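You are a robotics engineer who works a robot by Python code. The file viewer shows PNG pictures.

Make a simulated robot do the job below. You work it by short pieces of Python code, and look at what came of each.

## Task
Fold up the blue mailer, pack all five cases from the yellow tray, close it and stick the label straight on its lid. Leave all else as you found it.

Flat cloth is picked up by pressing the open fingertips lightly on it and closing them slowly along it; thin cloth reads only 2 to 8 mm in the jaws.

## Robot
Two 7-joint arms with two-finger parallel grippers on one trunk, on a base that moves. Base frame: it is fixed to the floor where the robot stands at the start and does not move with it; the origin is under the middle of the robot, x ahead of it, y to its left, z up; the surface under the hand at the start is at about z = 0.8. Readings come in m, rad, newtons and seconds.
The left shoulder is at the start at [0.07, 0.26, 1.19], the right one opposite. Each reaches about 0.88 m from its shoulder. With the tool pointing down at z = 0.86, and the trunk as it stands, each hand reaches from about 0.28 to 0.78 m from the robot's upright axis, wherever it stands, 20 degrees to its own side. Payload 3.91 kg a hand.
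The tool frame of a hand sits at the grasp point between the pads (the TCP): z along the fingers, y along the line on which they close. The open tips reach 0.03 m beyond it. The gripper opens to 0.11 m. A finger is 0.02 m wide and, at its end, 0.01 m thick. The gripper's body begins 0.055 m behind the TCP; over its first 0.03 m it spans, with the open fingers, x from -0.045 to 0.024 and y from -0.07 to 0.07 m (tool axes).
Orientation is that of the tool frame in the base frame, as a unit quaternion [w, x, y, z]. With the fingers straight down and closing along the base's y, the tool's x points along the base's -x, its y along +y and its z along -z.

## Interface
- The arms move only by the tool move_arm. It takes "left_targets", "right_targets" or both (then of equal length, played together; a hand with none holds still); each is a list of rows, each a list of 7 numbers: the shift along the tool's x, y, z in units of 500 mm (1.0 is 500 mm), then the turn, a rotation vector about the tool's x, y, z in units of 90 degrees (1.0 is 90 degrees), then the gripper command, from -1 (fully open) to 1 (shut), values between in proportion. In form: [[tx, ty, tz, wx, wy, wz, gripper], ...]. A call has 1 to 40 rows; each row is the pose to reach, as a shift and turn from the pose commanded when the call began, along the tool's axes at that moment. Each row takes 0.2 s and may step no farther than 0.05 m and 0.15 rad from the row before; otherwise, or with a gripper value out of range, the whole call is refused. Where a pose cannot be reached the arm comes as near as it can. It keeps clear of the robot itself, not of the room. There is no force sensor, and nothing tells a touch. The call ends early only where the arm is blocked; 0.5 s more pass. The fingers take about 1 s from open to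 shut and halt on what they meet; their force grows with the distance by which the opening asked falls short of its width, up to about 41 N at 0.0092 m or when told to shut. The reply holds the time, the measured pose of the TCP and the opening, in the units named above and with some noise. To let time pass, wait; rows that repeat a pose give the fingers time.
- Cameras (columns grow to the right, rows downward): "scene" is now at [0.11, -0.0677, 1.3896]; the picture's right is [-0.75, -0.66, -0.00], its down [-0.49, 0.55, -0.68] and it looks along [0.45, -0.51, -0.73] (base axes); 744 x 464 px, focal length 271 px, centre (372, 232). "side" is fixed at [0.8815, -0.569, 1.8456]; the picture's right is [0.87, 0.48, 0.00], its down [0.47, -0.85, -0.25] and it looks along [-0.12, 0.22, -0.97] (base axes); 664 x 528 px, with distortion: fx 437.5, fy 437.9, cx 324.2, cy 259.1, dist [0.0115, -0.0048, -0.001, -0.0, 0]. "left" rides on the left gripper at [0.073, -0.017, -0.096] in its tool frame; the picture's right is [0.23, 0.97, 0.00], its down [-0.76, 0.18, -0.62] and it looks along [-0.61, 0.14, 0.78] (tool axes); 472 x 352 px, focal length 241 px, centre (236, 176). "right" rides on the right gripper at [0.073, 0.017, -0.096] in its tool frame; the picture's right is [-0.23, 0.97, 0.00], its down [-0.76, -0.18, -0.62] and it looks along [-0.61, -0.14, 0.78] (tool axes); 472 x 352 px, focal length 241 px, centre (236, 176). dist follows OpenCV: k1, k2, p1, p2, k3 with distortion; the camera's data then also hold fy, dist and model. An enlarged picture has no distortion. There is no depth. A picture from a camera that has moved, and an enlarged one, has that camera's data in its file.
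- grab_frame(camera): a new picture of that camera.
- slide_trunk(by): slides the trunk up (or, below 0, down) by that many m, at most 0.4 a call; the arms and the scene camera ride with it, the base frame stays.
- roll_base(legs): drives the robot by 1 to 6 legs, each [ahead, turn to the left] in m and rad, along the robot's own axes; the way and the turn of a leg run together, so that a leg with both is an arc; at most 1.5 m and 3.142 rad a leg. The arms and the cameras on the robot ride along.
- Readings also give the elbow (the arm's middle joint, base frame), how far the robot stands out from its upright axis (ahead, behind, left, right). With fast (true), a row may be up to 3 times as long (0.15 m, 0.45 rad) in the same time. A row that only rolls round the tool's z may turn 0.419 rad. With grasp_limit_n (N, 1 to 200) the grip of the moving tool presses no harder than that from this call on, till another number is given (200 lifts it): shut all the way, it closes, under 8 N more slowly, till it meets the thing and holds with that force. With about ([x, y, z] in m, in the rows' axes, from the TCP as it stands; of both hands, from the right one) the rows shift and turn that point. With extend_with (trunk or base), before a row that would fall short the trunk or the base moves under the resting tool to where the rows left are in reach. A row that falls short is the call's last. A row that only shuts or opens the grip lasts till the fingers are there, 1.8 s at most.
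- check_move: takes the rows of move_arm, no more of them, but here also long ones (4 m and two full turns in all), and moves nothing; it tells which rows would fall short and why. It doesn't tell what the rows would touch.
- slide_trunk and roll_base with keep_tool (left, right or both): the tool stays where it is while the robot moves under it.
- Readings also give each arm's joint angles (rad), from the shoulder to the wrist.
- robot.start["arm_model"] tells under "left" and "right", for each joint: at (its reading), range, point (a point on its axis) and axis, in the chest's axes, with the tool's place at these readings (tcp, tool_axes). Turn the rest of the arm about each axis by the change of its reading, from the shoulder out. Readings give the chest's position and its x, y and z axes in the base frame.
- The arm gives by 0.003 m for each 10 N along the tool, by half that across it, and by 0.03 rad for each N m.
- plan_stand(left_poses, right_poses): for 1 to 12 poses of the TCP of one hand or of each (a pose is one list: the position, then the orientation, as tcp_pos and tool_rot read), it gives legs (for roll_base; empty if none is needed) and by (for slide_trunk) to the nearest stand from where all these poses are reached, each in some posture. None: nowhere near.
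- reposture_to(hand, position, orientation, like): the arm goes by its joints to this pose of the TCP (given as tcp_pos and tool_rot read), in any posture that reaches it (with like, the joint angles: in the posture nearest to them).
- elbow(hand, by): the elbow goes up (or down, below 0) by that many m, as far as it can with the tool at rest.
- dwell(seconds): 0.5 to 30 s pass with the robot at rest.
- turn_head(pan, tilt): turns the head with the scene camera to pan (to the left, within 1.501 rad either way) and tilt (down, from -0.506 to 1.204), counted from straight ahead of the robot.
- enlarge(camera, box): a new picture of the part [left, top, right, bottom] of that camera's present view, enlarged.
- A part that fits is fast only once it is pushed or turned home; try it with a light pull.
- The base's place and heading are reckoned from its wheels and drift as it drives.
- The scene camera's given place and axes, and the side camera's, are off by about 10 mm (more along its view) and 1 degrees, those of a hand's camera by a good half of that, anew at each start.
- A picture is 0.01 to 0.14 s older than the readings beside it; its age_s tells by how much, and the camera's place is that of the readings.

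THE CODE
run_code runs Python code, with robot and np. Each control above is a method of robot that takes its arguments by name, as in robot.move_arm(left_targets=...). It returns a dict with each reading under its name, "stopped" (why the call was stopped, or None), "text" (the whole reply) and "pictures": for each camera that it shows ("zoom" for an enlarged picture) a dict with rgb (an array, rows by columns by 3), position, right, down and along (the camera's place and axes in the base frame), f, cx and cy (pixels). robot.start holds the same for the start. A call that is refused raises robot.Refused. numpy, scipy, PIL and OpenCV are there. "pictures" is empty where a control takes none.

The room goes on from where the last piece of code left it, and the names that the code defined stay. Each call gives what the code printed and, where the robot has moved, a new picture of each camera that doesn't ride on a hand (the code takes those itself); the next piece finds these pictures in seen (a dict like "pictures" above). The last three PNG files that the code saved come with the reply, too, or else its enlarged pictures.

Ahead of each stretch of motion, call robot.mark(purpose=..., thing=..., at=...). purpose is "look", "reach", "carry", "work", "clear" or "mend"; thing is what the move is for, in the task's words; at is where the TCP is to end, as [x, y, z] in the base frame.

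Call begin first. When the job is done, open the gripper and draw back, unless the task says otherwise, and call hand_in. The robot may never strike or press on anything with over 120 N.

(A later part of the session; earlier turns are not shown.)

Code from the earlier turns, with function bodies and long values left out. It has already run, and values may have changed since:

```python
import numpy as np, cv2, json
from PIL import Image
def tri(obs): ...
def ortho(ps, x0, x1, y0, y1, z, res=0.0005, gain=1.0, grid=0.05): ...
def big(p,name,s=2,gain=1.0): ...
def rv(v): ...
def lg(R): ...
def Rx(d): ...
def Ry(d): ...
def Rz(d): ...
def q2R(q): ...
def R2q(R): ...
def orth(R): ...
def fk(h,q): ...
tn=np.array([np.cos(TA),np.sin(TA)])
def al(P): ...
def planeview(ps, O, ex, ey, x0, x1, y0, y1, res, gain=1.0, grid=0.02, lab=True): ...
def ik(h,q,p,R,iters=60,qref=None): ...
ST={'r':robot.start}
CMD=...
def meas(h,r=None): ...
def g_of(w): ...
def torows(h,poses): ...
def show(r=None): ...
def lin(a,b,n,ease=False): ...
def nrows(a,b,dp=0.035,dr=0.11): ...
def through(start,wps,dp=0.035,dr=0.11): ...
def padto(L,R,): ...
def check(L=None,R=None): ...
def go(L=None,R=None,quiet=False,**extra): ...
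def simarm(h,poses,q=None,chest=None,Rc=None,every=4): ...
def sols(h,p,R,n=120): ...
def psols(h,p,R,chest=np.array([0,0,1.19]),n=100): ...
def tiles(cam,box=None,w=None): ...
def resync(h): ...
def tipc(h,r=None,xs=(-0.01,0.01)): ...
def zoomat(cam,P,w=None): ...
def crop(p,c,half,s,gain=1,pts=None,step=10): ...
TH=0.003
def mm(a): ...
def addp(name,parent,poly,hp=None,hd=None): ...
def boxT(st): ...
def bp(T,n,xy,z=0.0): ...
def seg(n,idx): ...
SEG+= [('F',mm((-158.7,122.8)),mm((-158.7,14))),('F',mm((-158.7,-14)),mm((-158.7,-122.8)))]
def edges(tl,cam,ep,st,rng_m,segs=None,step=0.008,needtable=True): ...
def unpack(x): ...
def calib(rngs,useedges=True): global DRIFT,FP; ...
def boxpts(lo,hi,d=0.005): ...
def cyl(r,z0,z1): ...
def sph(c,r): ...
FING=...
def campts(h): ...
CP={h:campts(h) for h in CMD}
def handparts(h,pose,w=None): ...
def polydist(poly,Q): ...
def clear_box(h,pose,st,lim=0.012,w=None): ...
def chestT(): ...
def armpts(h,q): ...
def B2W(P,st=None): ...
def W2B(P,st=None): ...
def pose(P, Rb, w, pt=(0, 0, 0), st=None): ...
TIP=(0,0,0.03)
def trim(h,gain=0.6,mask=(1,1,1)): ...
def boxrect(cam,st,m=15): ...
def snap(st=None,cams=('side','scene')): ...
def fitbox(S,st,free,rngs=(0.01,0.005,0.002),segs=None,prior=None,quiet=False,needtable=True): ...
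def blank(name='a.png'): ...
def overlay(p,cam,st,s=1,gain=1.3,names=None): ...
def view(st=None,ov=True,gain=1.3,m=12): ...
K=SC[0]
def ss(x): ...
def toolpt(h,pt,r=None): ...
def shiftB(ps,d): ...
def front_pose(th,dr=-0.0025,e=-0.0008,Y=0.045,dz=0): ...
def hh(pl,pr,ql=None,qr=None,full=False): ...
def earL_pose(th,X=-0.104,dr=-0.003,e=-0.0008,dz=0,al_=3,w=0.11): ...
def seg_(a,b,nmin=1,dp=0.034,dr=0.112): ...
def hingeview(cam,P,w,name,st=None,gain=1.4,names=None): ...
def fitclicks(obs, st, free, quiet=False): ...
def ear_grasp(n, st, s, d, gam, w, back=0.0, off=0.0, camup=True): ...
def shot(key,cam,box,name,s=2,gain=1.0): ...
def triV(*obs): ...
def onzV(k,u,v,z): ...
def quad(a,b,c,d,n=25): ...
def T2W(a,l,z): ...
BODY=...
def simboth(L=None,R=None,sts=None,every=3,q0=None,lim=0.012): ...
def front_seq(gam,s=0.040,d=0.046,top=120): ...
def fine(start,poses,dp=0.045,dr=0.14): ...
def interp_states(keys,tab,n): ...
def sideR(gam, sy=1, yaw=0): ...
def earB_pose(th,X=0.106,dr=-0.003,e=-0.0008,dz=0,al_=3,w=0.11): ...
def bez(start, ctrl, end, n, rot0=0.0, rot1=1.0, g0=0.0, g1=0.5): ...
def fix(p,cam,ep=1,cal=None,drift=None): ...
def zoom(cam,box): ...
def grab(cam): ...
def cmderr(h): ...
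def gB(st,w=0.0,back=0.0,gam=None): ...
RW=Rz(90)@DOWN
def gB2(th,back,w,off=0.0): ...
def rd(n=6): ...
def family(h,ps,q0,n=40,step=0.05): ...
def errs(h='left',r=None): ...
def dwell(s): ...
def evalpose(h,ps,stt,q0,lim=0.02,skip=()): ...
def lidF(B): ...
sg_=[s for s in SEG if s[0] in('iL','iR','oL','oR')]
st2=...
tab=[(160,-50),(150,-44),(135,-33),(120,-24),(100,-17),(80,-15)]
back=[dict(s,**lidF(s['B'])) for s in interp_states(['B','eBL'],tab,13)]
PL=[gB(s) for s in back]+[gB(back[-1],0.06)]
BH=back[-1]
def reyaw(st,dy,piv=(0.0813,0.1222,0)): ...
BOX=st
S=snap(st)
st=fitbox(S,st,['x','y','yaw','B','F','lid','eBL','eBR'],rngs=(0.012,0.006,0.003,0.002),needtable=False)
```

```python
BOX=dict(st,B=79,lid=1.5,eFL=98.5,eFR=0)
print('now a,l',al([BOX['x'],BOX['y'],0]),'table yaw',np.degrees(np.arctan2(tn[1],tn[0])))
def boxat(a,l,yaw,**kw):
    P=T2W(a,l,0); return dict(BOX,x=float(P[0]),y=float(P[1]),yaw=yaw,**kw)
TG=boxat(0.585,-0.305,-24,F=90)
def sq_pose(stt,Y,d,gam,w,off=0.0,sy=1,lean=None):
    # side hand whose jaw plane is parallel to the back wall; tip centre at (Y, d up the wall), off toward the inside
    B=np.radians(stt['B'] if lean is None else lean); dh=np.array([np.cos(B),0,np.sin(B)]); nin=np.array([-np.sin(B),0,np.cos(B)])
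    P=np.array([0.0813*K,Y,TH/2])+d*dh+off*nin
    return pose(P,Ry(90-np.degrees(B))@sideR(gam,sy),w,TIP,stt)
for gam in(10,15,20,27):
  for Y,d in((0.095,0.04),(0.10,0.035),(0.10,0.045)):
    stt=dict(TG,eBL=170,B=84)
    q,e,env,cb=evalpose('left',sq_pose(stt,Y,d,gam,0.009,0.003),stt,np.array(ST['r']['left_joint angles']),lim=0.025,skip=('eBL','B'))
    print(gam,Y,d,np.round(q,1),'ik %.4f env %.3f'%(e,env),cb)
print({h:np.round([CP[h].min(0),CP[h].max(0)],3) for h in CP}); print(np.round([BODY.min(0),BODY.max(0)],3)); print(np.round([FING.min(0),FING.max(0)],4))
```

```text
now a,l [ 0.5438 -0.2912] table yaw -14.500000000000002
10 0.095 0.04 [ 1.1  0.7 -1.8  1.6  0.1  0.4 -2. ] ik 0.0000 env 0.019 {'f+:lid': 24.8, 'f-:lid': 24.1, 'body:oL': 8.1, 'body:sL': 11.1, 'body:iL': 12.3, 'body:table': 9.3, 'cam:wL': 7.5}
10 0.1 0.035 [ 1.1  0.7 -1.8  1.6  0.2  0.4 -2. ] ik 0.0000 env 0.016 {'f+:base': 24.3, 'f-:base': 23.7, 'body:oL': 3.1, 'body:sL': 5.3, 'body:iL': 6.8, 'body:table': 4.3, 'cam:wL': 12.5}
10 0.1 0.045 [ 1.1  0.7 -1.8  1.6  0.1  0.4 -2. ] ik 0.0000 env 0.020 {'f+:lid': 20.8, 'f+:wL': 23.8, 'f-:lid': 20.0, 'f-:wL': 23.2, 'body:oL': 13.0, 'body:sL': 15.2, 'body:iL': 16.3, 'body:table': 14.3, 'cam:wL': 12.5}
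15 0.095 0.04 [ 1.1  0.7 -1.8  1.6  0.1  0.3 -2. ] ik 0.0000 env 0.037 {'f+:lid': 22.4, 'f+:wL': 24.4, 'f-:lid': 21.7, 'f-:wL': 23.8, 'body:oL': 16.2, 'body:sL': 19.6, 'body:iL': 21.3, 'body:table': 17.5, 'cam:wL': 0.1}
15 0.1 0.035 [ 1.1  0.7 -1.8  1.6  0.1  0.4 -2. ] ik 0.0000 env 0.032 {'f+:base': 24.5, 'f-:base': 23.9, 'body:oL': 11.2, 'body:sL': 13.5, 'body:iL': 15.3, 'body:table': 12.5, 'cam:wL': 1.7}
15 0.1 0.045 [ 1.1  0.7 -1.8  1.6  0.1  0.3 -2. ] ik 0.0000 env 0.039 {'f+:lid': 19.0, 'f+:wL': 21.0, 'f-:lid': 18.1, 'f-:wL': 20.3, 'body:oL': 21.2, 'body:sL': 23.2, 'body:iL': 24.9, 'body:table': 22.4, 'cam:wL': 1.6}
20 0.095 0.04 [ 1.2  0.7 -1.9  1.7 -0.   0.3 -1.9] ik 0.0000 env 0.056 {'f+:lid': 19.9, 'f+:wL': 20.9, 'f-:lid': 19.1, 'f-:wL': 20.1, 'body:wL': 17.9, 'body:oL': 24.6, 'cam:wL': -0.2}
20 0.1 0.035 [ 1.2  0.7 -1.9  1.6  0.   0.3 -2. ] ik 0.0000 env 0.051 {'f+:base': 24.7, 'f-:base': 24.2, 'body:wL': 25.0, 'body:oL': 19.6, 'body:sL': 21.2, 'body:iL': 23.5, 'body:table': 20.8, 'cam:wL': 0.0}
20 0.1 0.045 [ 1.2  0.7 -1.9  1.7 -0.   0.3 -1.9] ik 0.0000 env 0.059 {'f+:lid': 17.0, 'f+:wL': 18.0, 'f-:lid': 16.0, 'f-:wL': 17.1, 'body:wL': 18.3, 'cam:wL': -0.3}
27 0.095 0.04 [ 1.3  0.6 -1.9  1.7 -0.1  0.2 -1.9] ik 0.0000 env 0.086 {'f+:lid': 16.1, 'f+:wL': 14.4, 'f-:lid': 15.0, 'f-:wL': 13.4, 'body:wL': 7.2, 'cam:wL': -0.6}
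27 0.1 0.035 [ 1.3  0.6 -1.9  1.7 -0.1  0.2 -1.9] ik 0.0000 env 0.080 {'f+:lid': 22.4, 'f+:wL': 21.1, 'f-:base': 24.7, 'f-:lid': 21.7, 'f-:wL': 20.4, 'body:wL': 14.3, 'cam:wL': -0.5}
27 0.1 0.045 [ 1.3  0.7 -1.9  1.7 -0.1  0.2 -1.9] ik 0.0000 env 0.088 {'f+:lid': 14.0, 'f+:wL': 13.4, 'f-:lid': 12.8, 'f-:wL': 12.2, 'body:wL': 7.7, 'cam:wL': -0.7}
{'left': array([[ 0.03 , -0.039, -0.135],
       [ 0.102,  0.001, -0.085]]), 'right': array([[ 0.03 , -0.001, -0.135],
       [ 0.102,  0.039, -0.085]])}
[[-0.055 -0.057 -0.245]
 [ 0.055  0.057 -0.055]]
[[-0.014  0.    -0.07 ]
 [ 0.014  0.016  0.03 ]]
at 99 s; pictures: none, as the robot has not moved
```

```python
TG=boxat(0.585,-0.305,-20,F=90)
def swp(stt,Y,off,w,yaw=10,d=0.042,gam=17,sy=1,lean=82):
    # pad-side tip of the inner finger at (Y, d, off) in the back wall's frame
    B=np.radians(lean); dh=np.array([np.cos(B),0,np.sin(B)]); nin=np.array([-np.sin(B),0,np.cos(B)])
    P=np.array([0.0813*K,sy*Y,TH/2])+d*dh+off*nin
    Rb=Ry(90-lean)@sideR(gam,sy,-sy*yaw); s_=np.sign(Rb[:,1]@nin)
    return pose(P,Rb,w,(0,s_*w/2,0.03),stt)
YP=-0.06; ZP=0.036
def fwall(F,stt,w=None,dz=0):
    f=np.radians(F); near=-0.0813*K-0.0774*np.cos(f)-0.0015*np.sin(f); far=-0.0813*K-(ZP-0.0015)/np.tan(f)+0.0015/np.sin(f)
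    return pose(((near+far)/2,YP,ZP+dz),RW,far-near if w is None else w,TIP,stt)
F0=BOX['F']
top=fwall(F0,BOX,0.062,0.055); low=fwall(F0,BOX,0.062)
PR=bez(CMD['right'],[B2W((-0.09,YP,0.30))],top,10,0,0.8,0,0.6)+lin(top,low,3,True)
l0=CMD['left']; lout=[l0[0]-l0[1][:,2]*0.07,l0[1],l0[2]]
PL=lin(l0,lout,5,True)
A_L,A_R=padto(PL,PR); sA=[BOX]*len(A_R)
print(len(fine(CMD['right'],PR,0.05,0.149)),len(PR))
q=simboth(A_L,A_R,sA,every=2,lim=0.02)
# close and erect
B_R=[fwall(F0,BOX),fwall(74,BOX),fwall(86,BOX),fwall(90,BOX,0.0)]; sB=[dict(BOX,F=f) for f in(F0,74,86,90)]
q=simboth([lout],B_R,sB,every=1,q0=q)
# carry
n=9; sC=[dict(TG,**{k:BOX[k]+(TG[k]-BOX[k])*(0.5*u+0.5*ss(u)) for k in('x','y','yaw')}) for u in np.arange(1,n+1)/n]
C_R=[fwall(90,s,0.0,0.001) for s in sC]+[fwall(90,TG,0.0,-0.005)]; sC.append(TG)
k0=swp(TG,0.225,-0.030,0.05)
C_L=lin(lout,k0,10,True)
q=simboth(C_L,C_R,sC,every=1,q0=q,lim=0.02)
```

```text
13 13
0  hh 0.322  l q[ 1.3  0.6 -1.9  1.5 -0.2  0.6 -1.9] {'f-:eBL': 5.2} r q[ 2.4  0.4 -2.1  1.9 -1.2  0.7  1.2] {}
2  hh 0.318  l q[ 1.4  0.7 -1.9  1.5 -0.2  0.6 -1.9] {'f-:eBL': 5.2} r q[ 2.4  0.4 -1.9  2.1 -1.1  0.6  1.6] {}
4  hh 0.297  l q[ 1.4  0.7 -1.9  1.5 -0.2  0.7 -1.9] {} r q[ 2.3  0.4 -1.9  2.3 -1.1  0.4  2.1] {}
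6  hh 0.277  l q[ 1.4  0.7 -1.9  1.5 -0.2  0.7 -1.9] {} r q[ 2.6 -0.1 -2.5  2.5 -0.3  0.1  2.3] {}
7 IK! hh 0.274  l q[ 1.4  0.7 -1.9  1.5 -0.2  0.7 -1.9] {} r q[ 2.4 -0.1 -2.5  2.5 -0.3  0.   2.4] {}
8 IK! hh 0.271  l q[ 1.4  0.7 -1.9  1.5 -0.2  0.7 -1.9] {} r q[ 2.3 -0.2 -2.5  2.5 -0.3 -0.1  2.4] {}
9 IK! hh 0.265  l q[ 1.4  0.7 -1.9  1.5 -0.2  0.7 -1.9] {} r q[ 2.3 -0.2 -2.5  2.5 -0.4 -0.2  2.4] {}
10  hh 0.260  l q[ 1.4  0.7 -1.9  1.5 -0.2  0.7 -1.9] {} r q[ 2.2 -0.2 -2.5  2.5 -0.4 -0.2  2.4] {}
12  hh 0.253  l q[ 1.4  0.7 -1.9  1.5 -0.2  0.7 -1.9] {} r q[ 2.  -0.2 -2.5  2.4 -0.5 -0.3  2.4] {'f+:F': 19.4, 'f-:F': 16.1}
0  hh 0.253  l q[ 1.4  0.7 -1.9  1.5 -0.2  0.7 -1.9] {} r q[ 2.  -0.2 -2.5  2.4 -0.5 -0.3  2.4] {'f+:F': 0.7, 'f-:F': 0.0}
1  hh 0.244  l q[ 1.4  0.7 -1.9  1.5 -0.2  0.7 -1.9] {} r q[ 2.  -0.1 -2.5  2.4 -0.5 -0.2  2.3] {'f+:F': 0.1, 'f-:F': 0.0}
2  hh 0.239  l q[ 1.4  0.7 -1.9  1.5 -0.2  0.7 -1.9] {} r q[ 2.  -0.1 -2.5  2.4 -0.5 -0.2  2.3] {'f+:F': 0.0, 'f-:F': 0.0}
3  hh 0.238  l q[ 1.4  0.7 -1.9  1.5 -0.2  0.7 -1.9] {} r q[ 2.  -0.1 -2.5  2.3 -0.5 -0.2  2.3] {'f+:F': -1.5, 'f-:F': -1.5}
0  hh 0.241  l q[ 1.4  0.7 -1.9  1.5 -0.2  0.7 -1.9] {} r q[ 2.  -0.1 -2.5  2.3 -0.5 -0.2  2.2] {'f+:F': -1.5, 'f-:F': -1.5}
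1  hh 0.246  l q[ 1.4  0.7 -1.9  1.5 -0.2  0.7 -1.9] {} r q[ 2.  -0.  -2.5  2.3 -0.5 -0.2  2.2] {'f+:F': -1.5, 'f-:F': -1.5}
2  hh 0.252  l q[ 1.3  0.8 -1.9  1.5 -0.1  0.7 -2. ] {} r q[ 2.  -0.  -2.5  2.3 -0.6 -0.2  2.1] {'f+:F': -1.5, 'f-:F': -1.5}
3  hh 0.259  l q[ 1.3  0.8 -1.9  1.5 -0.1  0.7 -2. ] ENV 0.059 {} r q[ 2.   0.  -2.5  2.3 -0.6 -0.2  2. ] {'f+:F': -1.5, 'f-:F': -1.5}
4  hh 0.267  l q[ 1.3  0.8 -1.9  1.5 -0.1  0.7 -2. ] ENV 0.055 {} r q[ 2.   0.1 -2.5  2.3 -0.6 -0.1  1.8] {'f+:F': -1.5, 'f-:F': -1.5}
5  hh 0.275  l q[ 1.3  0.8 -1.9  1.4 -0.1  0.8 -2. ] ENV 0.050 {'f+:eBL': 15.7} r q[ 2.   0.1 -2.5  2.2 -0.6 -0.1  1.7] {'f+:F': -1.5, 'f-:F': -1.5}
6  hh 0.283  l q[ 1.2  0.8 -1.9  1.4 -0.   0.8 -2. ] ENV 0.045 {'f+:eBL': 16.6} r q[ 2.   0.1 -2.5  2.2 -0.6 -0.1  1.7] {'f+:F': -1.5, 'f-:F': -1.5}
7  hh 0.291  l q[ 1.2  0.8 -1.9  1.4 -0.   0.8 -2. ] ENV 0.041 {'f+:eBL': 19.4} r q[ 2.   0.1 -2.5  2.2 -0.6 -0.1  1.6] {'f+:F': -1.5, 'f-:F': -1.5}
8  hh 0.296  l q[ 1.2  0.8 -1.9  1.4 -0.   0.8 -2. ] ENV 0.038 {'body:table': 15.3} r q[ 2.   0.1 -2.5  2.2 -0.6 -0.1  1.5] {'f+:F': -1.5, 'f-:F': -1.5}
9  hh 0.299  l q[ 1.2  0.8 -1.9  1.4  0.   0.8 -2. ] ENV 0.035 {'body:table': 11.8} r q[ 2.   0.1 -2.5  2.2 -0.6 -0.1  1.5] {'f+:F': -1.5, 'f-:F': -1.5}
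at 99 s; pictures: none, as the robot has not moved
```

```python
YP=-0.038
top=fwall(F0,BOX,0.062,0.05); low=fwall(F0,BOX,0.062)
PR=bez(CMD['right'],[B2W((-0.03,YP,0.33)),B2W((-0.085,YP,0.16))],low,13,0,0.85,0,0.5)
# lean the wrist away from the shoulder in the middle of the descent
for i,p in enumerate(PR):
    u=(i+1)/len(PR); a_=8*np.sin(np.pi*u**1.6)**2; tip=p[0]+p[1]@np.array(TIP)
    Rw=Rz(BOX['yaw'])@Ry(a_)@Rz(-BOX['yaw'])@p[1]; PR[i]=[tip-Rw@np.array(TIP),Rw,p[2]]
PL=lin(l0,lout,5,True)
A_L,A_R=padto(PL,PR); sA=[BOX]*len(A_R)
print(len(fine(CMD['right'],PR,0.05,0.149)),len(PR))
q=simboth(A_L,A_R,sA,every=1,lim=0.025)
B_R=[fwall(F0,BOX),fwall(74,BOX),fwall(86,BOX),fwall(90,BOX,0.0)]; sB=[dict(BOX,F=f) for f in(F0,74,86,90)]
C_R=[fwall(90,s,0.0,0.001) for s in sC[:-1]]+[fwall(90,TG,0.0,-0.005)]
def swp(stt,Y,off,w,yaw=10,d=0.046,gam=19,sy=1,lean=83):
    B=np.radians(lean); dh=np.array([np.cos(B),0,np.sin(B)]); nin=np.array([-np.sin(B),0,np.cos(B)])
    P=np.array([0.0813*K,sy*Y,TH/2])+d*dh+off*nin
    Rb=Ry(90-lean)@sideR(gam,sy,-sy*yaw); s_=np.sign(Rb[:,1]@nin)
    return pose(P,Rb,w,(0,s_*w/2,0.03),stt)
k0=swp(TG,0.225,-0.026,0.045,yaw=6)
C_L=lin(lout,k0,10,True)
q=simboth(C_L,C_R,sC,every=3,q0=q,lim=0.02)
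check(A_L+[lout]*4+C_L,A_R+B_R+C_R)
```

```text
13 13
0  hh 0.320  l q[ 1.3  0.6 -1.9  1.5 -0.2  0.6 -1.9] {'f-:eBL': 5.2} r q[ 2.4  0.3 -2.1  1.8 -1.2  0.7  1.2] {}
1  hh 0.318  l q[ 1.3  0.7 -1.9  1.5 -0.2  0.6 -1.9] {'f-:eBL': 5.2} r q[ 2.4  0.4 -2.   1.9 -1.2  0.7  1.3] {}
2  hh 0.315  l q[ 1.4  0.7 -1.9  1.5 -0.2  0.6 -1.9] {'f-:eBL': 5.2} r q[ 2.4  0.4 -2.   2.  -1.2  0.7  1.5] {}
3  hh 0.300  l q[ 1.4  0.7 -1.9  1.5 -0.2  0.7 -1.9] {'f-:eBL': 15.3} r q[ 2.3  0.4 -1.9  2.1 -1.1  0.6  1.6] {}
4  hh 0.285  l q[ 1.4  0.7 -1.9  1.5 -0.2  0.7 -1.9] {} r q[ 2.3  0.3 -1.9  2.2 -1.1  0.6  1.8] {}
5  hh 0.266  l q[ 1.4  0.7 -1.9  1.5 -0.2  0.7 -1.9] {} r q[ 2.2  0.3 -1.9  2.2 -1.1  0.5  1.9] {}
6  hh 0.252  l q[ 1.4  0.7 -1.9  1.5 -0.2  0.7 -1.9] {} r q[ 2.1  0.3 -1.9  2.3 -1.   0.4  2. ] {}
7  hh 0.244  l q[ 1.4  0.7 -1.9  1.5 -0.2  0.7 -1.9] {} r q[ 2.1  0.3 -2.   2.3 -1.   0.3  2.1] {}
8  hh 0.242  l q[ 1.4  0.7 -1.9  1.5 -0.2  0.7 -1.9] {} r q[ 2.   0.2 -2.   2.3 -1.   0.2  2.2] {}
9  hh 0.236  l q[ 1.4  0.7 -1.9  1.5 -0.2  0.7 -1.9] {} r q[ 1.9  0.2 -2.   2.3 -1.   0.1  2.3] {}
10  hh 0.233  l q[ 1.4  0.7 -1.9  1.5 -0.2  0.7 -1.9] {} r q[ 1.9  0.1 -2.   2.4 -1.  -0.   2.4] {'f+:F': 14.1}
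11  hh 0.233  l q[ 1.4  0.7 -1.9  1.5 -0.2  0.7 -1.9] {} r q[ 1.8  0.1 -2.1  2.4 -1.  -0.2  2.4] {'f+:F': 13.8}
12  hh 0.234  l q[ 1.4  0.7 -1.9  1.5 -0.2  0.7 -1.9] {} r q[ 1.8  0.  -2.1  2.4 -1.  -0.2  2.5] {'f+:F': 19.4, 'f-:F': 16.1}
0  hh 0.221  l q[ 1.4  0.7 -1.9  1.5 -0.2  0.7 -1.9] {} r q[ 1.8  0.1 -2.1  2.3 -1.  -0.2  2.3] {'f+:F': -1.5, 'f-:F': -1.5}
3  hh 0.239  l q[ 1.3  0.8 -1.9  1.5 -0.1  0.7 -2. ] {} r q[ 1.8  0.2 -2.1  2.3 -1.  -0.1  2. ] {'f+:F': -1.5, 'f-:F': -1.5}
6  hh 0.262  l q[ 1.3  0.8 -1.9  1.5 -0.1  0.7 -2. ] {'f+:eBL': 16.0} r q[ 1.8  0.2 -2.2  2.2 -1.  -0.1  1.7] {'f+:F': -1.5, 'f-:F': -1.5}
9  hh 0.276  l q[ 1.2  0.9 -1.9  1.5 -0.   0.7 -2. ] {} r q[ 1.8  0.3 -2.2  2.1 -1.  -0.1  1.5] {'f+:F': -1.5, 'f-:F': -1.5}
every row is in reach
at 99 s; pictures: scene, side
```

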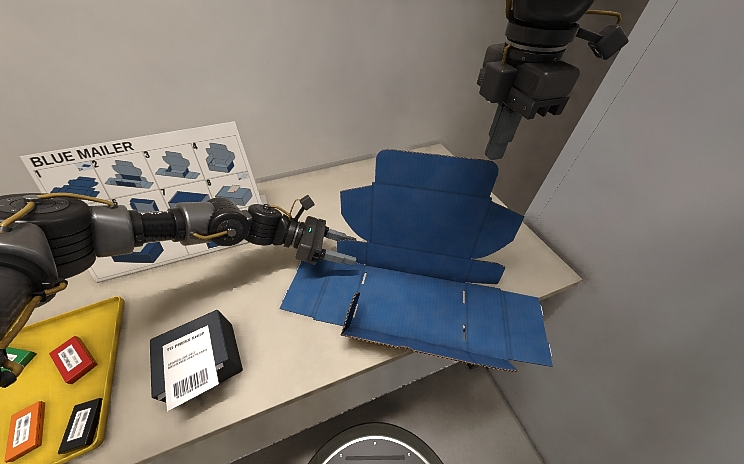

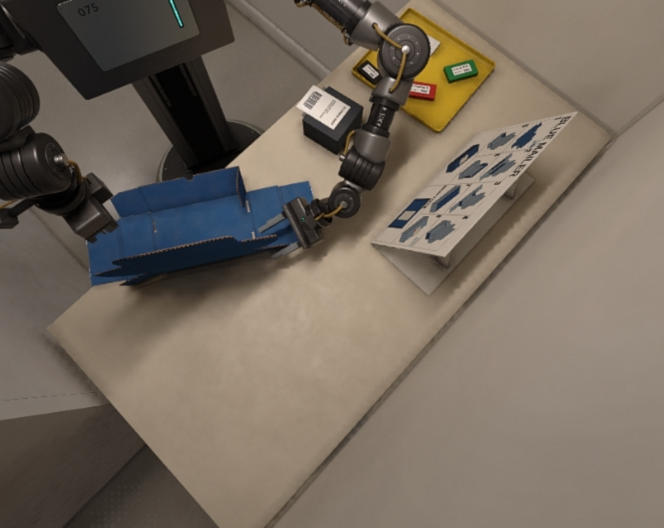

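```python
robot.mark(purpose='reach',thing='front wall of the blue mailer',at=[float(x) for x in A_R[-1][0]])
r=go(A_L,A_R,quiet=True,grasp_limit_n=200); print(errs('right'),r['right_gripper_width'])
assert not r['stopped']
robot.mark(purpose='work',thing='front wall of the blue mailer (stand it upright)',at=[float(x) for x in B_R[-1][0]])
r=go(None,B_R); print(errs('right'))
BOX=dict(BOX,F=90)
S=snap(BOX)
st=fitbox(S,BOX,['x','y','yaw','B','lid'],rngs=(0.012,0.006,0.003),needtable=False)
view(st)
```

```text
[101.5    1.93   0.33  -0.38  -0.15  -0.07   0.04] 0.0621
t 103.1 stopped None chest [0.1468, -0.102, 1.19] out [0.611, 0.284, 0.573, 0.356]
left p [ 0.6751 -0.3046  0.8916] err mm [-2.2  1.2  1.8] rot [-0.3  0.2  0.3] w 0.0601 q [ 1.4   0.74 -1.95  1.54 -0.15  0.66 -1.91] elbow(a,l,z) [0.685 0.273] 1.129
right p [ 0.3709 -0.3829  0.8687] err mm [ 0.1 -0.1  2.4] rot [0.1 0.1 0.2] w 0.0026 q [ 1.8   0.1  -2.12  2.3  -1.02 -0.16  2.31] elbow(a,l,z) [ 0.49  -0.475] 1.26
[103.1    0.12  -0.03   2.42  -0.07   0.15   0.19]
n {'F': 30, 'tuck': 56, 'eBL': 15, 'eFL': 16, 'wL': 32, 'iL': 41, 'eBR': 20, 'eFR': 21, 'wR': 12, 'iR': 52} med mm 0.39 {'x': 0.4527, 'y': -0.4173, 'yaw': -48.162, 'B': 75.4789, 'lid': 2.3877}
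at 103 s; pictures: scene, side, a.png, b.png
```

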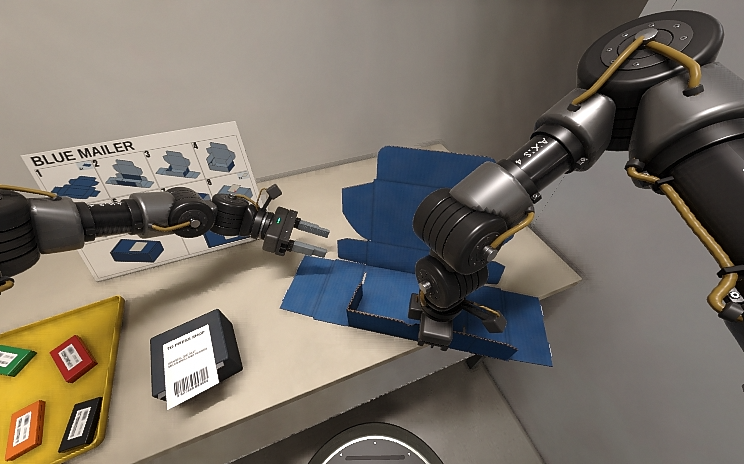

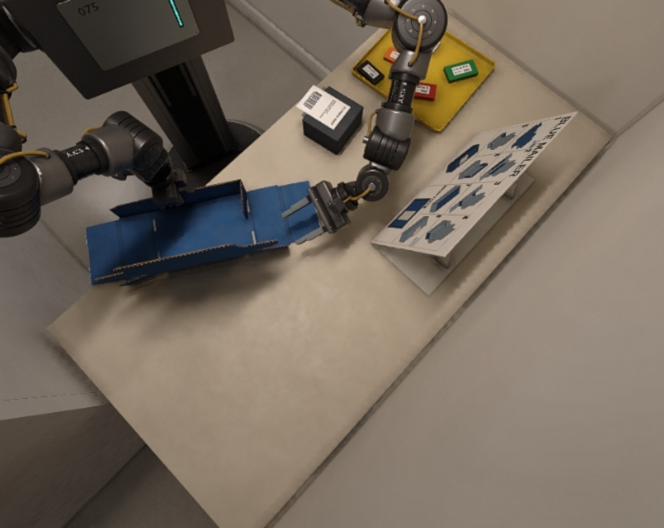

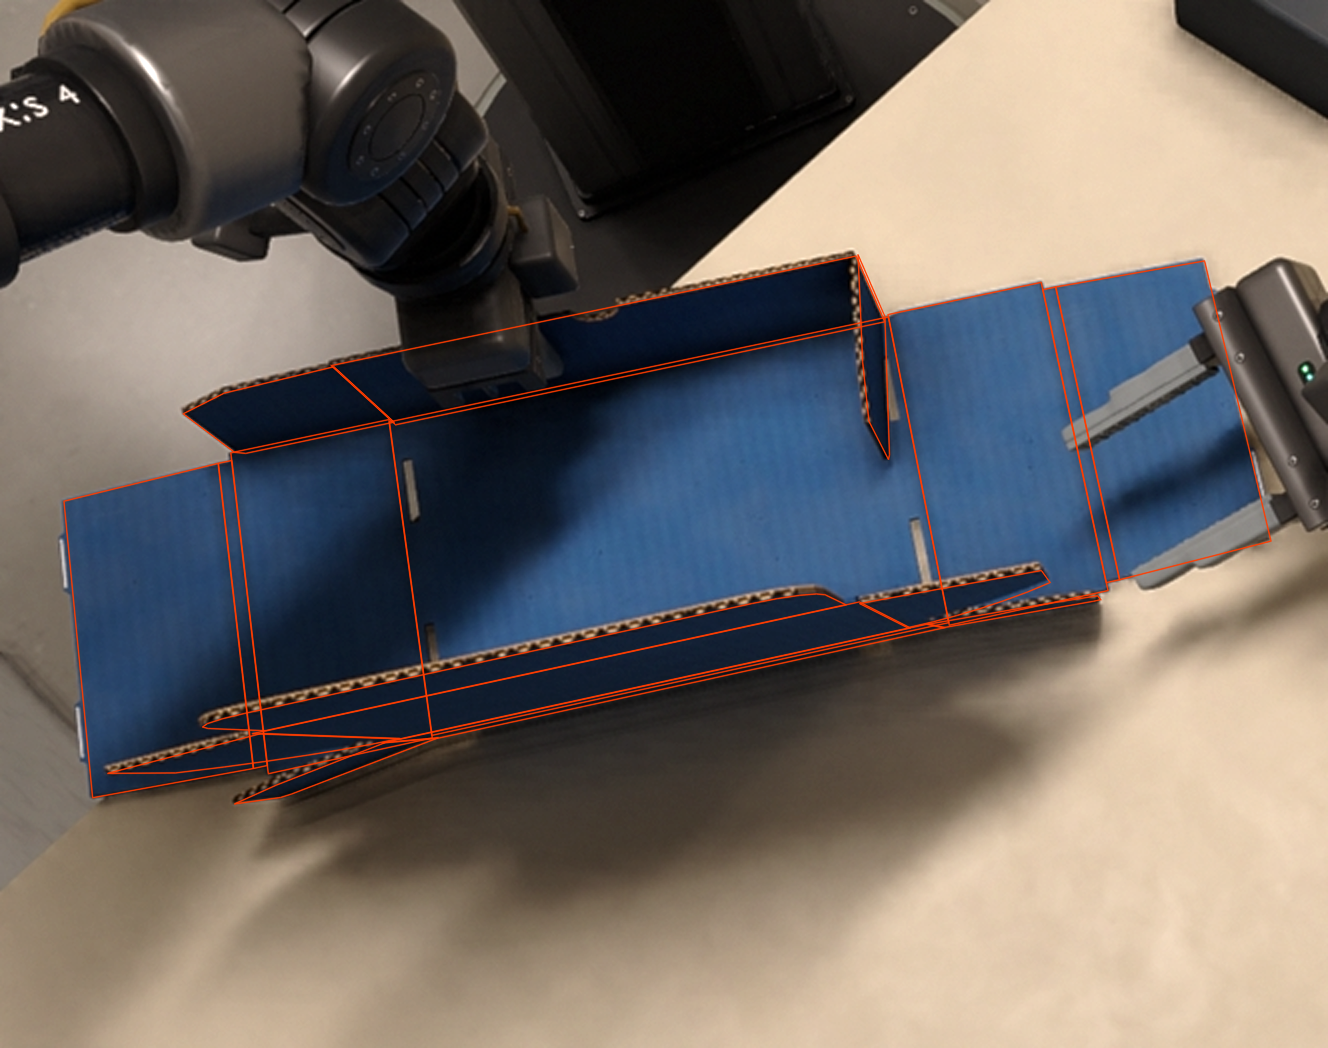

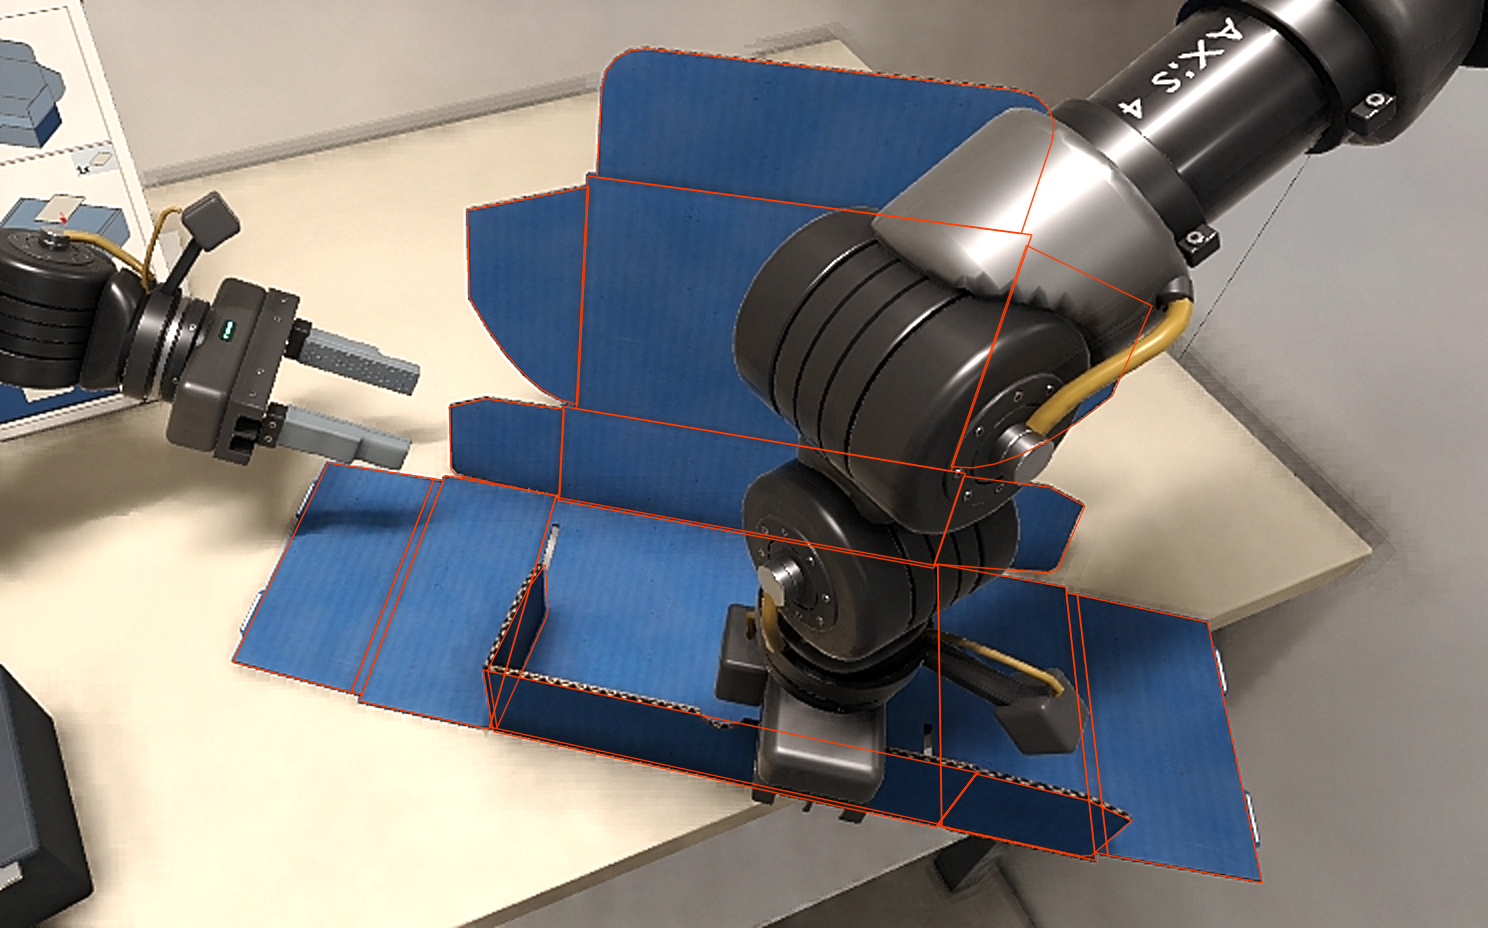

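```python
robot.mark(purpose='carry',thing='blue mailer (back square on the table)',at=[float(x) for x in C_R[-1][0]])
r=go(C_L,C_R); BOX=dict(TG,B=76,lid=2); print(errs('right'),errs('left'))
S=snap(BOX)
st=fitbox(S,BOX,['x','y','yaw','B','lid','eBL'],rngs=(0.012,0.006,0.003))
view(st)
```

```text
t 106.3 stopped None chest [0.1465, -0.1026, 1.1896] out [0.595, 0.284, 0.608, 0.409]
left p [ 0.7051 -0.253   0.8508] err mm [-1.5  0.6 -0.1] rot [0.  0.1 0.4] w 0.0453 q [ 1.23  0.87 -1.9   1.52  0.02  0.66 -1.98] elbow(a,l,z) [0.654 0.322] 1.0868
right p [ 0.4018 -0.4502  0.8653] err mm [ 1.3 -0.6  4. ] rot [ 0.1 -0.3 -0.1] w 0.0026 q [ 1.82  0.26 -2.18  2.15 -0.98 -0.08  1.53] elbow(a,l,z) [ 0.458 -0.527] 1.2636
[106.3    1.46  -0.1    4.02   0.22  -0.29  -0.11] [106.3   -1.64   0.08  -0.08  -0.04   0.14   0.37]
n {'F': 13, 'eBL': 12, 'wL': 26, 'iL': 51, 'eFR': 14, 'wR': 6, 'iR': 29, 'tuck': 24, 'eFL': 5} med mm 0.34 {'x': 0.4904, 'y': -0.4421, 'yaw': -20.4465, 'B': 71.997, 'lid': 2.973, 'eBL': 2.9802}
at 106 s; pictures: scene, side, a.png, b.png
```

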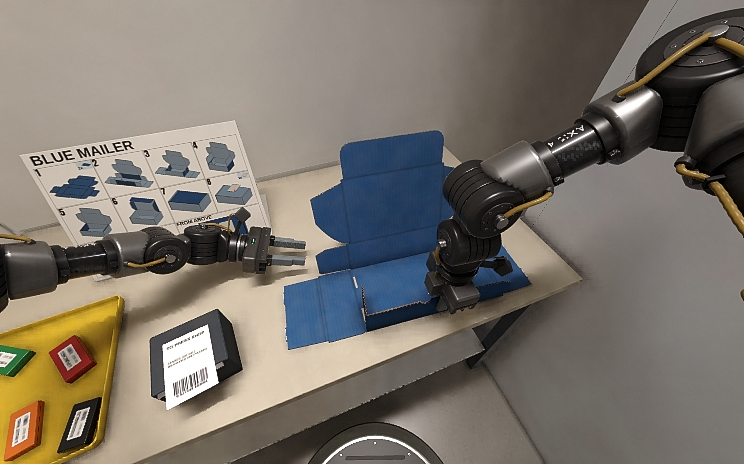

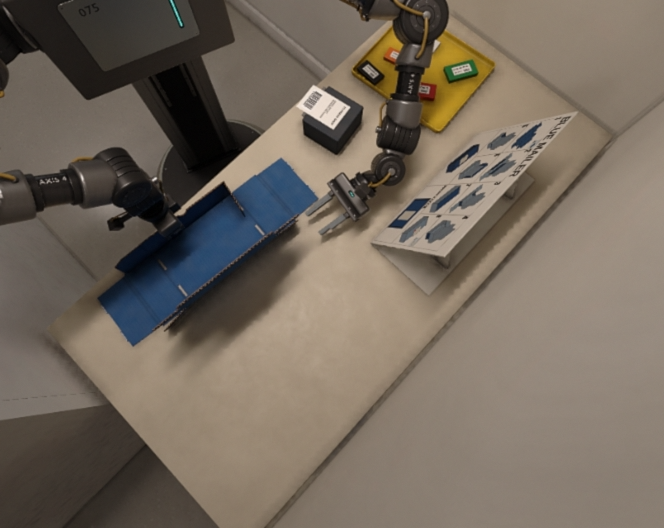

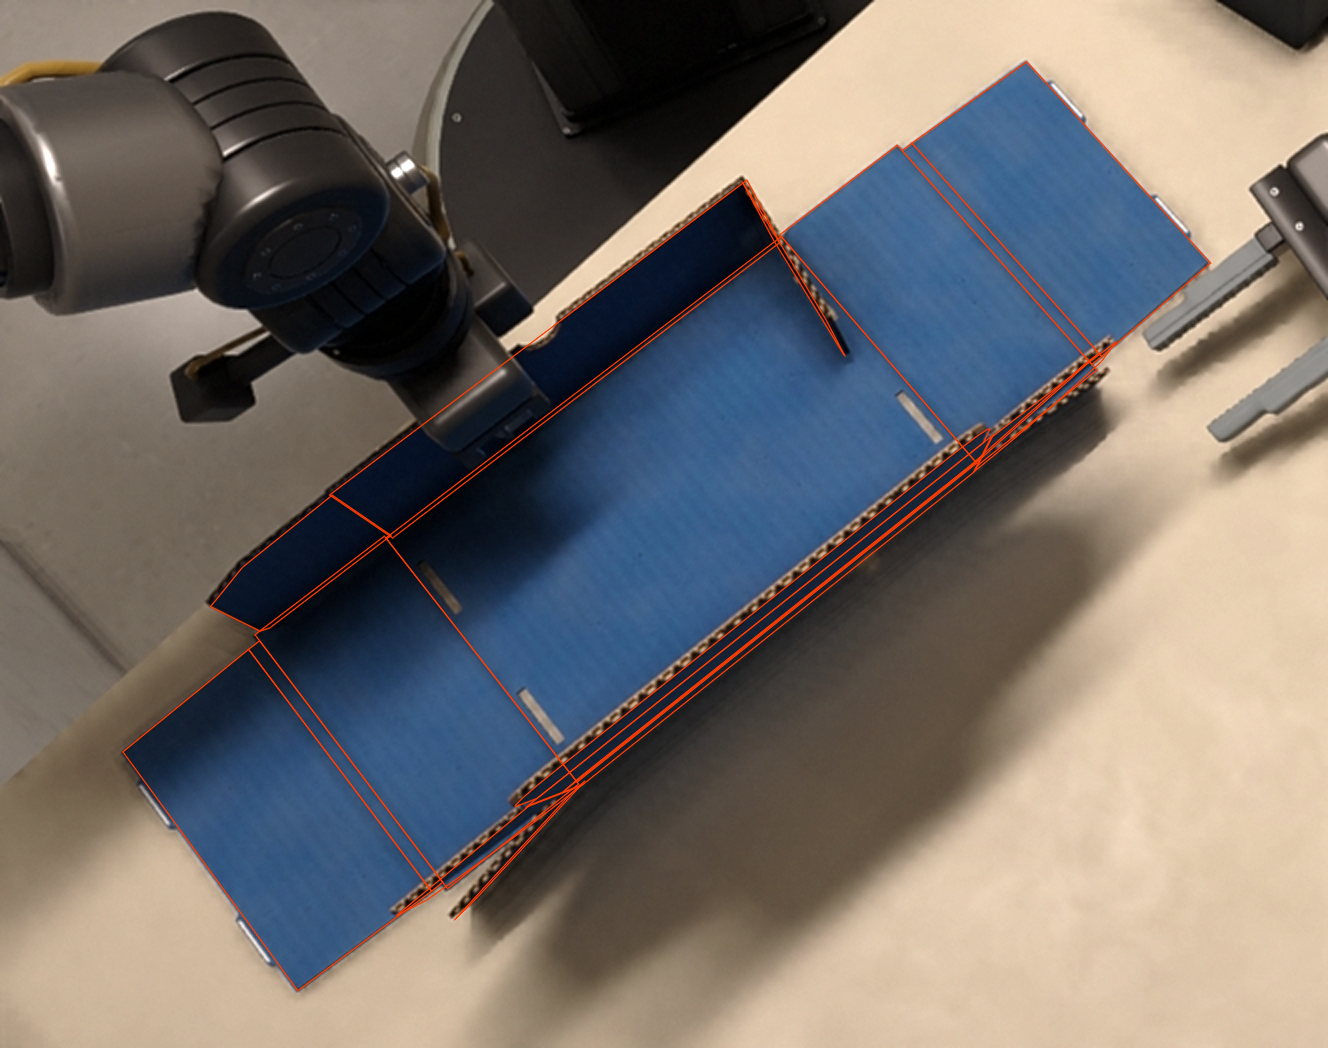

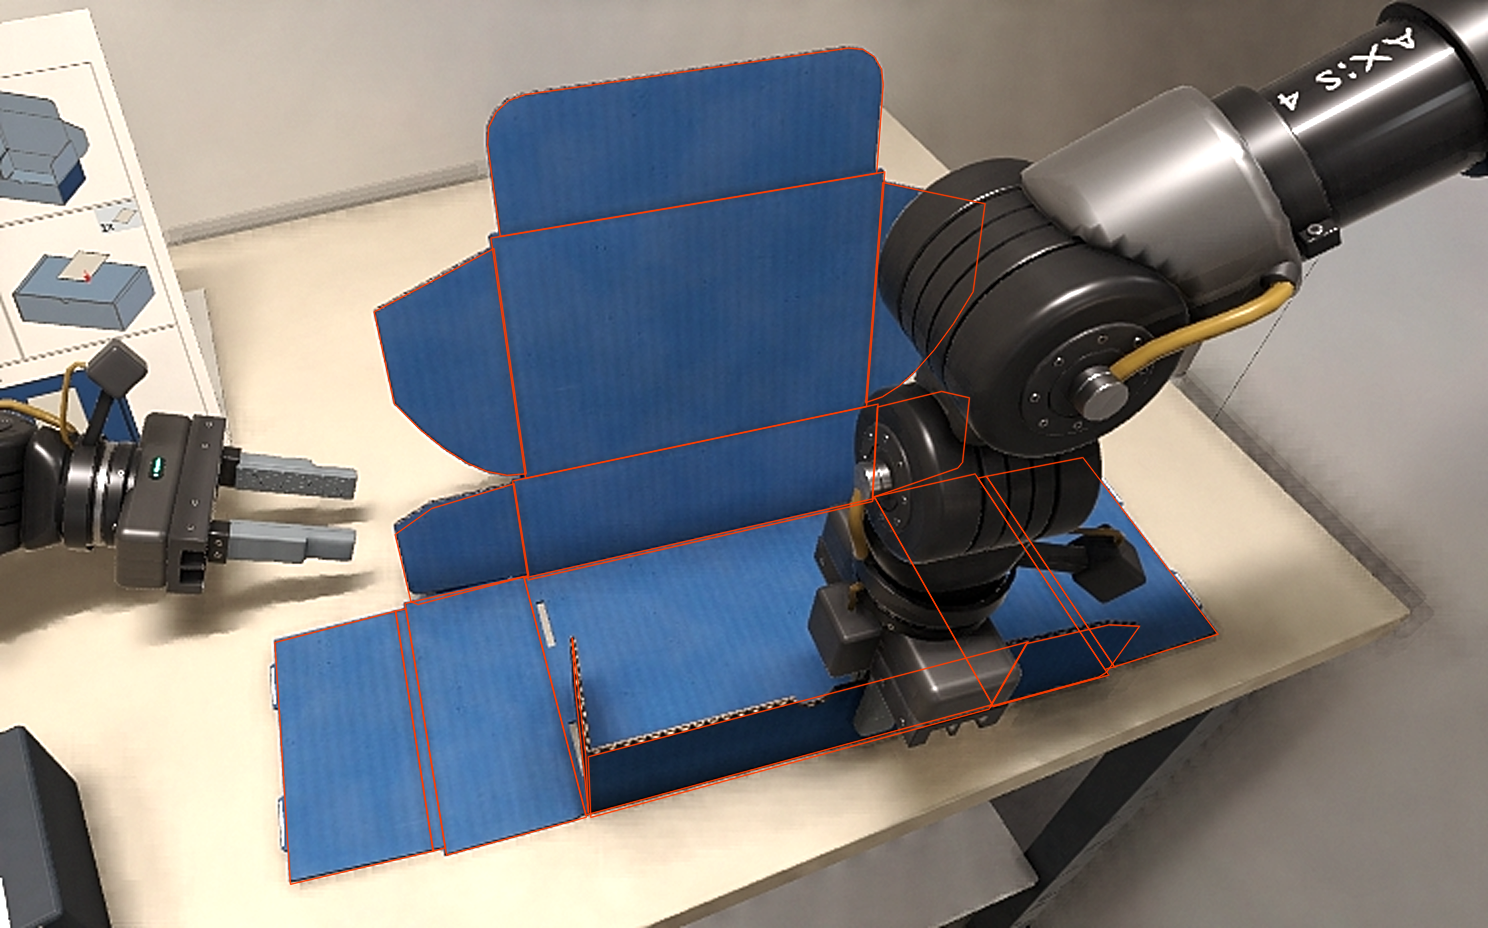

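```python
BOX=dict(st,B=73,lid=2,eBL=3)
keys=[(0.200,-0.026,0.045,6,78,3,73),(0.178,-0.019,0.047,7,78,3,73),(0.172,0.000,0.05,10,79,12,75),(0.165,0.018,0.05,14,80,35,78),(0.149,0.034,0.05,18,81,60,79),
      (0.126,0.043,0.05,20,82,88,79),(0.108,0.042,0.048,20,83,110,80),(0.098,0.031,0.034,17,85,128,84),(0.094,0.018,0.02,14,87,150,87),(0.093,0.007,0.009,11,88,168,88)]
def swk(k,stt=None,sy=1): return swp(stt or BOX,k[0],k[1],k[2],yaw=k[3],lean=k[4],sy=sy)
PL=[swk(k) for k in keys]; sts=[dict(BOX,eBL=k[5],B=k[6]) for k in keys]
PL.append([PL[-1][0],PL[-1][1],g_of(0.005)]); sts.append(dict(sts[-1],eBL=172))
print(len(PL),len(fine(CMD['left'],PL,0.05,0.149)))
simboth(PL,None,sts,every=1,lim=0.016)
check(PL)
```

```text
11 11
0  hh 0.258  l q[ 1.2  0.8 -1.9  1.4  0.   0.7 -1.9] ENV 0.048 {'f+:eBL': 13.3, 'body:table': 15.1}
1  hh 0.236  l q[ 1.2  0.7 -1.9  1.4  0.   0.7 -1.9] ENV 0.053 {'f+:eBL': 5.1, 'body:table': 16.0}
2  hh 0.221  l q[ 1.2  0.7 -1.9  1.5 -0.   0.7 -1.9] {'f+:eBL': -1.5}
3  hh 0.206  l q[ 1.2  0.7 -1.9  1.5 -0.   0.7 -2. ] {'f+:eBL': -1.3}
4  hh 0.185  l q[ 1.3  0.7 -1.9  1.5 -0.   0.7 -2. ] {'f+:eBL': -1.3, 'f-:B': 11.7, 'f-:eBL': 11.9}
5  hh 0.162  l q[ 1.3  0.6 -1.9  1.5 -0.   0.7 -2. ] {'f+:eBL': -1.1, 'f-:B': -1.5, 'f-:eBL': 4.9, 'cam:wL': 4.8}
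6  hh 0.147  l q[ 1.3  0.6 -1.9  1.5 -0.   0.7 -2. ] {'f+:eBL': -1.4, 'f-:B': -1.4, 'f-:lid': 14.0, 'f-:eBL': 9.2, 'body:wL': 15.1, 'cam:wL': -1.3}
7  hh 0.143  l q[ 1.3  0.6 -1.9  1.5 -0.   0.6 -2. ] {'f+:eBL': -1.4, 'f-:B': -1.4, 'f-:lid': 13.6, 'f-:eBL': 9.2, 'body:wL': 12.2, 'cam:wL': 5.3}
8  hh 0.146  l q[ 1.3  0.6 -1.9  1.6 -0.   0.5 -2. ] {'f+:B': 9.0, 'f+:eBL': -1.0, 'f-:B': -0.9, 'f-:lid': 13.7, 'f-:eBL': 8.0, 'body:wL': 12.7, 'cam:wL': 11.1}
9  hh 0.151  l q[ 1.2  0.6 -1.9  1.6  0.   0.4 -2. ] {'f+:B': -0.2, 'f+:lid': 13.1, 'f+:eBL': -0.8, 'f+:wL': 14.3, 'f-:B': -0.3, 'f-:lid': 13.7, 'f-:eBL': 6.2, 'f-:wL': 15.9, 'body:wL': 13.8, 'cam:wL': 12.9}
10  hh 0.152  l q[ 1.2  0.6 -1.9  1.6  0.   0.4 -2. ] {'f+:B': -1.4, 'f+:lid': 13.0, 'f+:eBL': -1.5, 'f+:wL': 14.2, 'f-:B': -1.5, 'f-:lid': 13.2, 'f-:eBL': 2.5, 'f-:wL': 15.1, 'body:wL': 13.8, 'cam:wL': 12.9}
every row is in reach
at 106 s; pictures: scene, side
```

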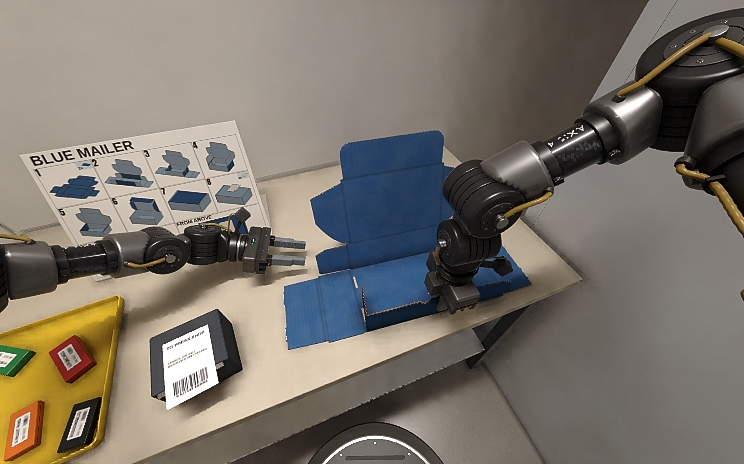

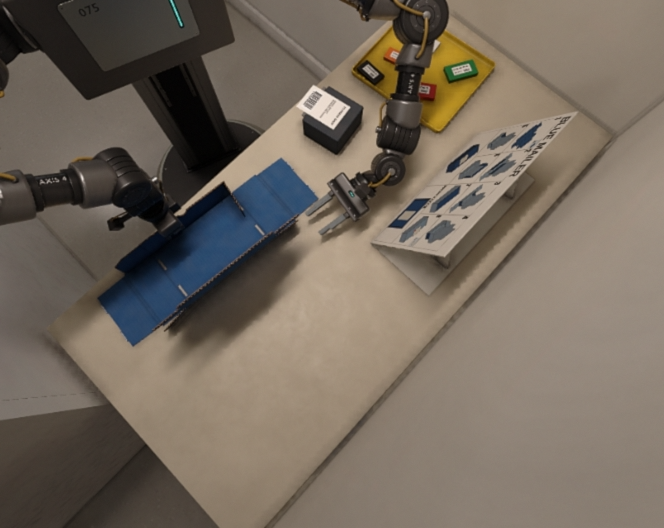

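```python
keys=[(0.200,-0.026,0.045,6,78,3,73),(0.178,-0.019,0.05,7,78,3,73),(0.172,0.000,0.057,10,79,12,73),(0.165,0.018,0.064,14,79,35,73),(0.149,0.034,0.07,18,80,60,73),
      (0.126,0.043,0.07,20,81,88,73),(0.108,0.042,0.06,20,82,110,73),(0.098,0.031,0.04,18,84,128,80),(0.094,0.018,0.022,15,87,150,85),(0.093,0.007,0.009,11,88,168,88)]
PL=[swk(k) for k in keys]; sts=[dict(BOX,eBL=k[5],B=k[6]) for k in keys]
PL.append([PL[-1][0],PL[-1][1],g_of(0.005)]); sts.append(dict(sts[-1],eBL=172))
for p,s in zip(PL,sts): print({k:v for k,v in clear_box('left',p,s,0.012).items() if not k.startswith('f+:eBL')})
PL=fine(CMD['left'],PL,0.048,0.145)
robot.mark(purpose='work',thing='back-left ear of the blue mailer (fold it in)',at=[float(x) for x in PL[-1][0]])
r=go(PL); print(errs('left'),errs('right'))
BOX=sts[-1]
view(BOX)
```

```text
{}
{}
{}
{}
{}
{'cam:wL': 0.9}
{'f-:B': 2.9, 'body:wL': 11.4, 'cam:wL': -1.4}
{'f-:B': 0.7, 'body:wL': 10.8, 'cam:wL': -0.1}
{'f+:B': 10.0, 'f-:B': -1.0, 'f-:eBL': 8.3, 'cam:wL': 7.0}
{'f+:B': -0.2, 'f-:B': -0.3, 'f-:eBL': 6.2}
{'f+:B': -1.4, 'f-:B': -1.5, 'f-:eBL': 2.5}
t 109.0 stopped None chest [0.1463, -0.1028, 1.1896] out [0.582, 0.284, 0.541, 0.409]
left p [ 0.6123 -0.3613  0.859 ] err mm [-0.8 -1.5  1.6] rot [-0.  -0.   1.5] w 0.0087 q [ 1.23  0.64 -1.88  1.62  0.    0.39 -2.02] elbow(a,l,z) [0.677 0.24 ] 1.074
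right p [ 0.4016 -0.4501  0.8653] err mm [ 1.1 -0.5  4. ] rot [ 0.1 -0.2 -0. ] w 0.0026 q [ 1.81  0.26 -2.18  2.15 -0.98 -0.08  1.53] elbow(a,l,z) [ 0.458 -0.527] 1.2636
[109.    -0.26  -1.71   1.58  -0.01  -0.01   1.52] [109.     1.24  -0.06   4.02   0.19  -0.13  -0.04]
at 109 s; pictures: scene, side, a.png, b.png
```

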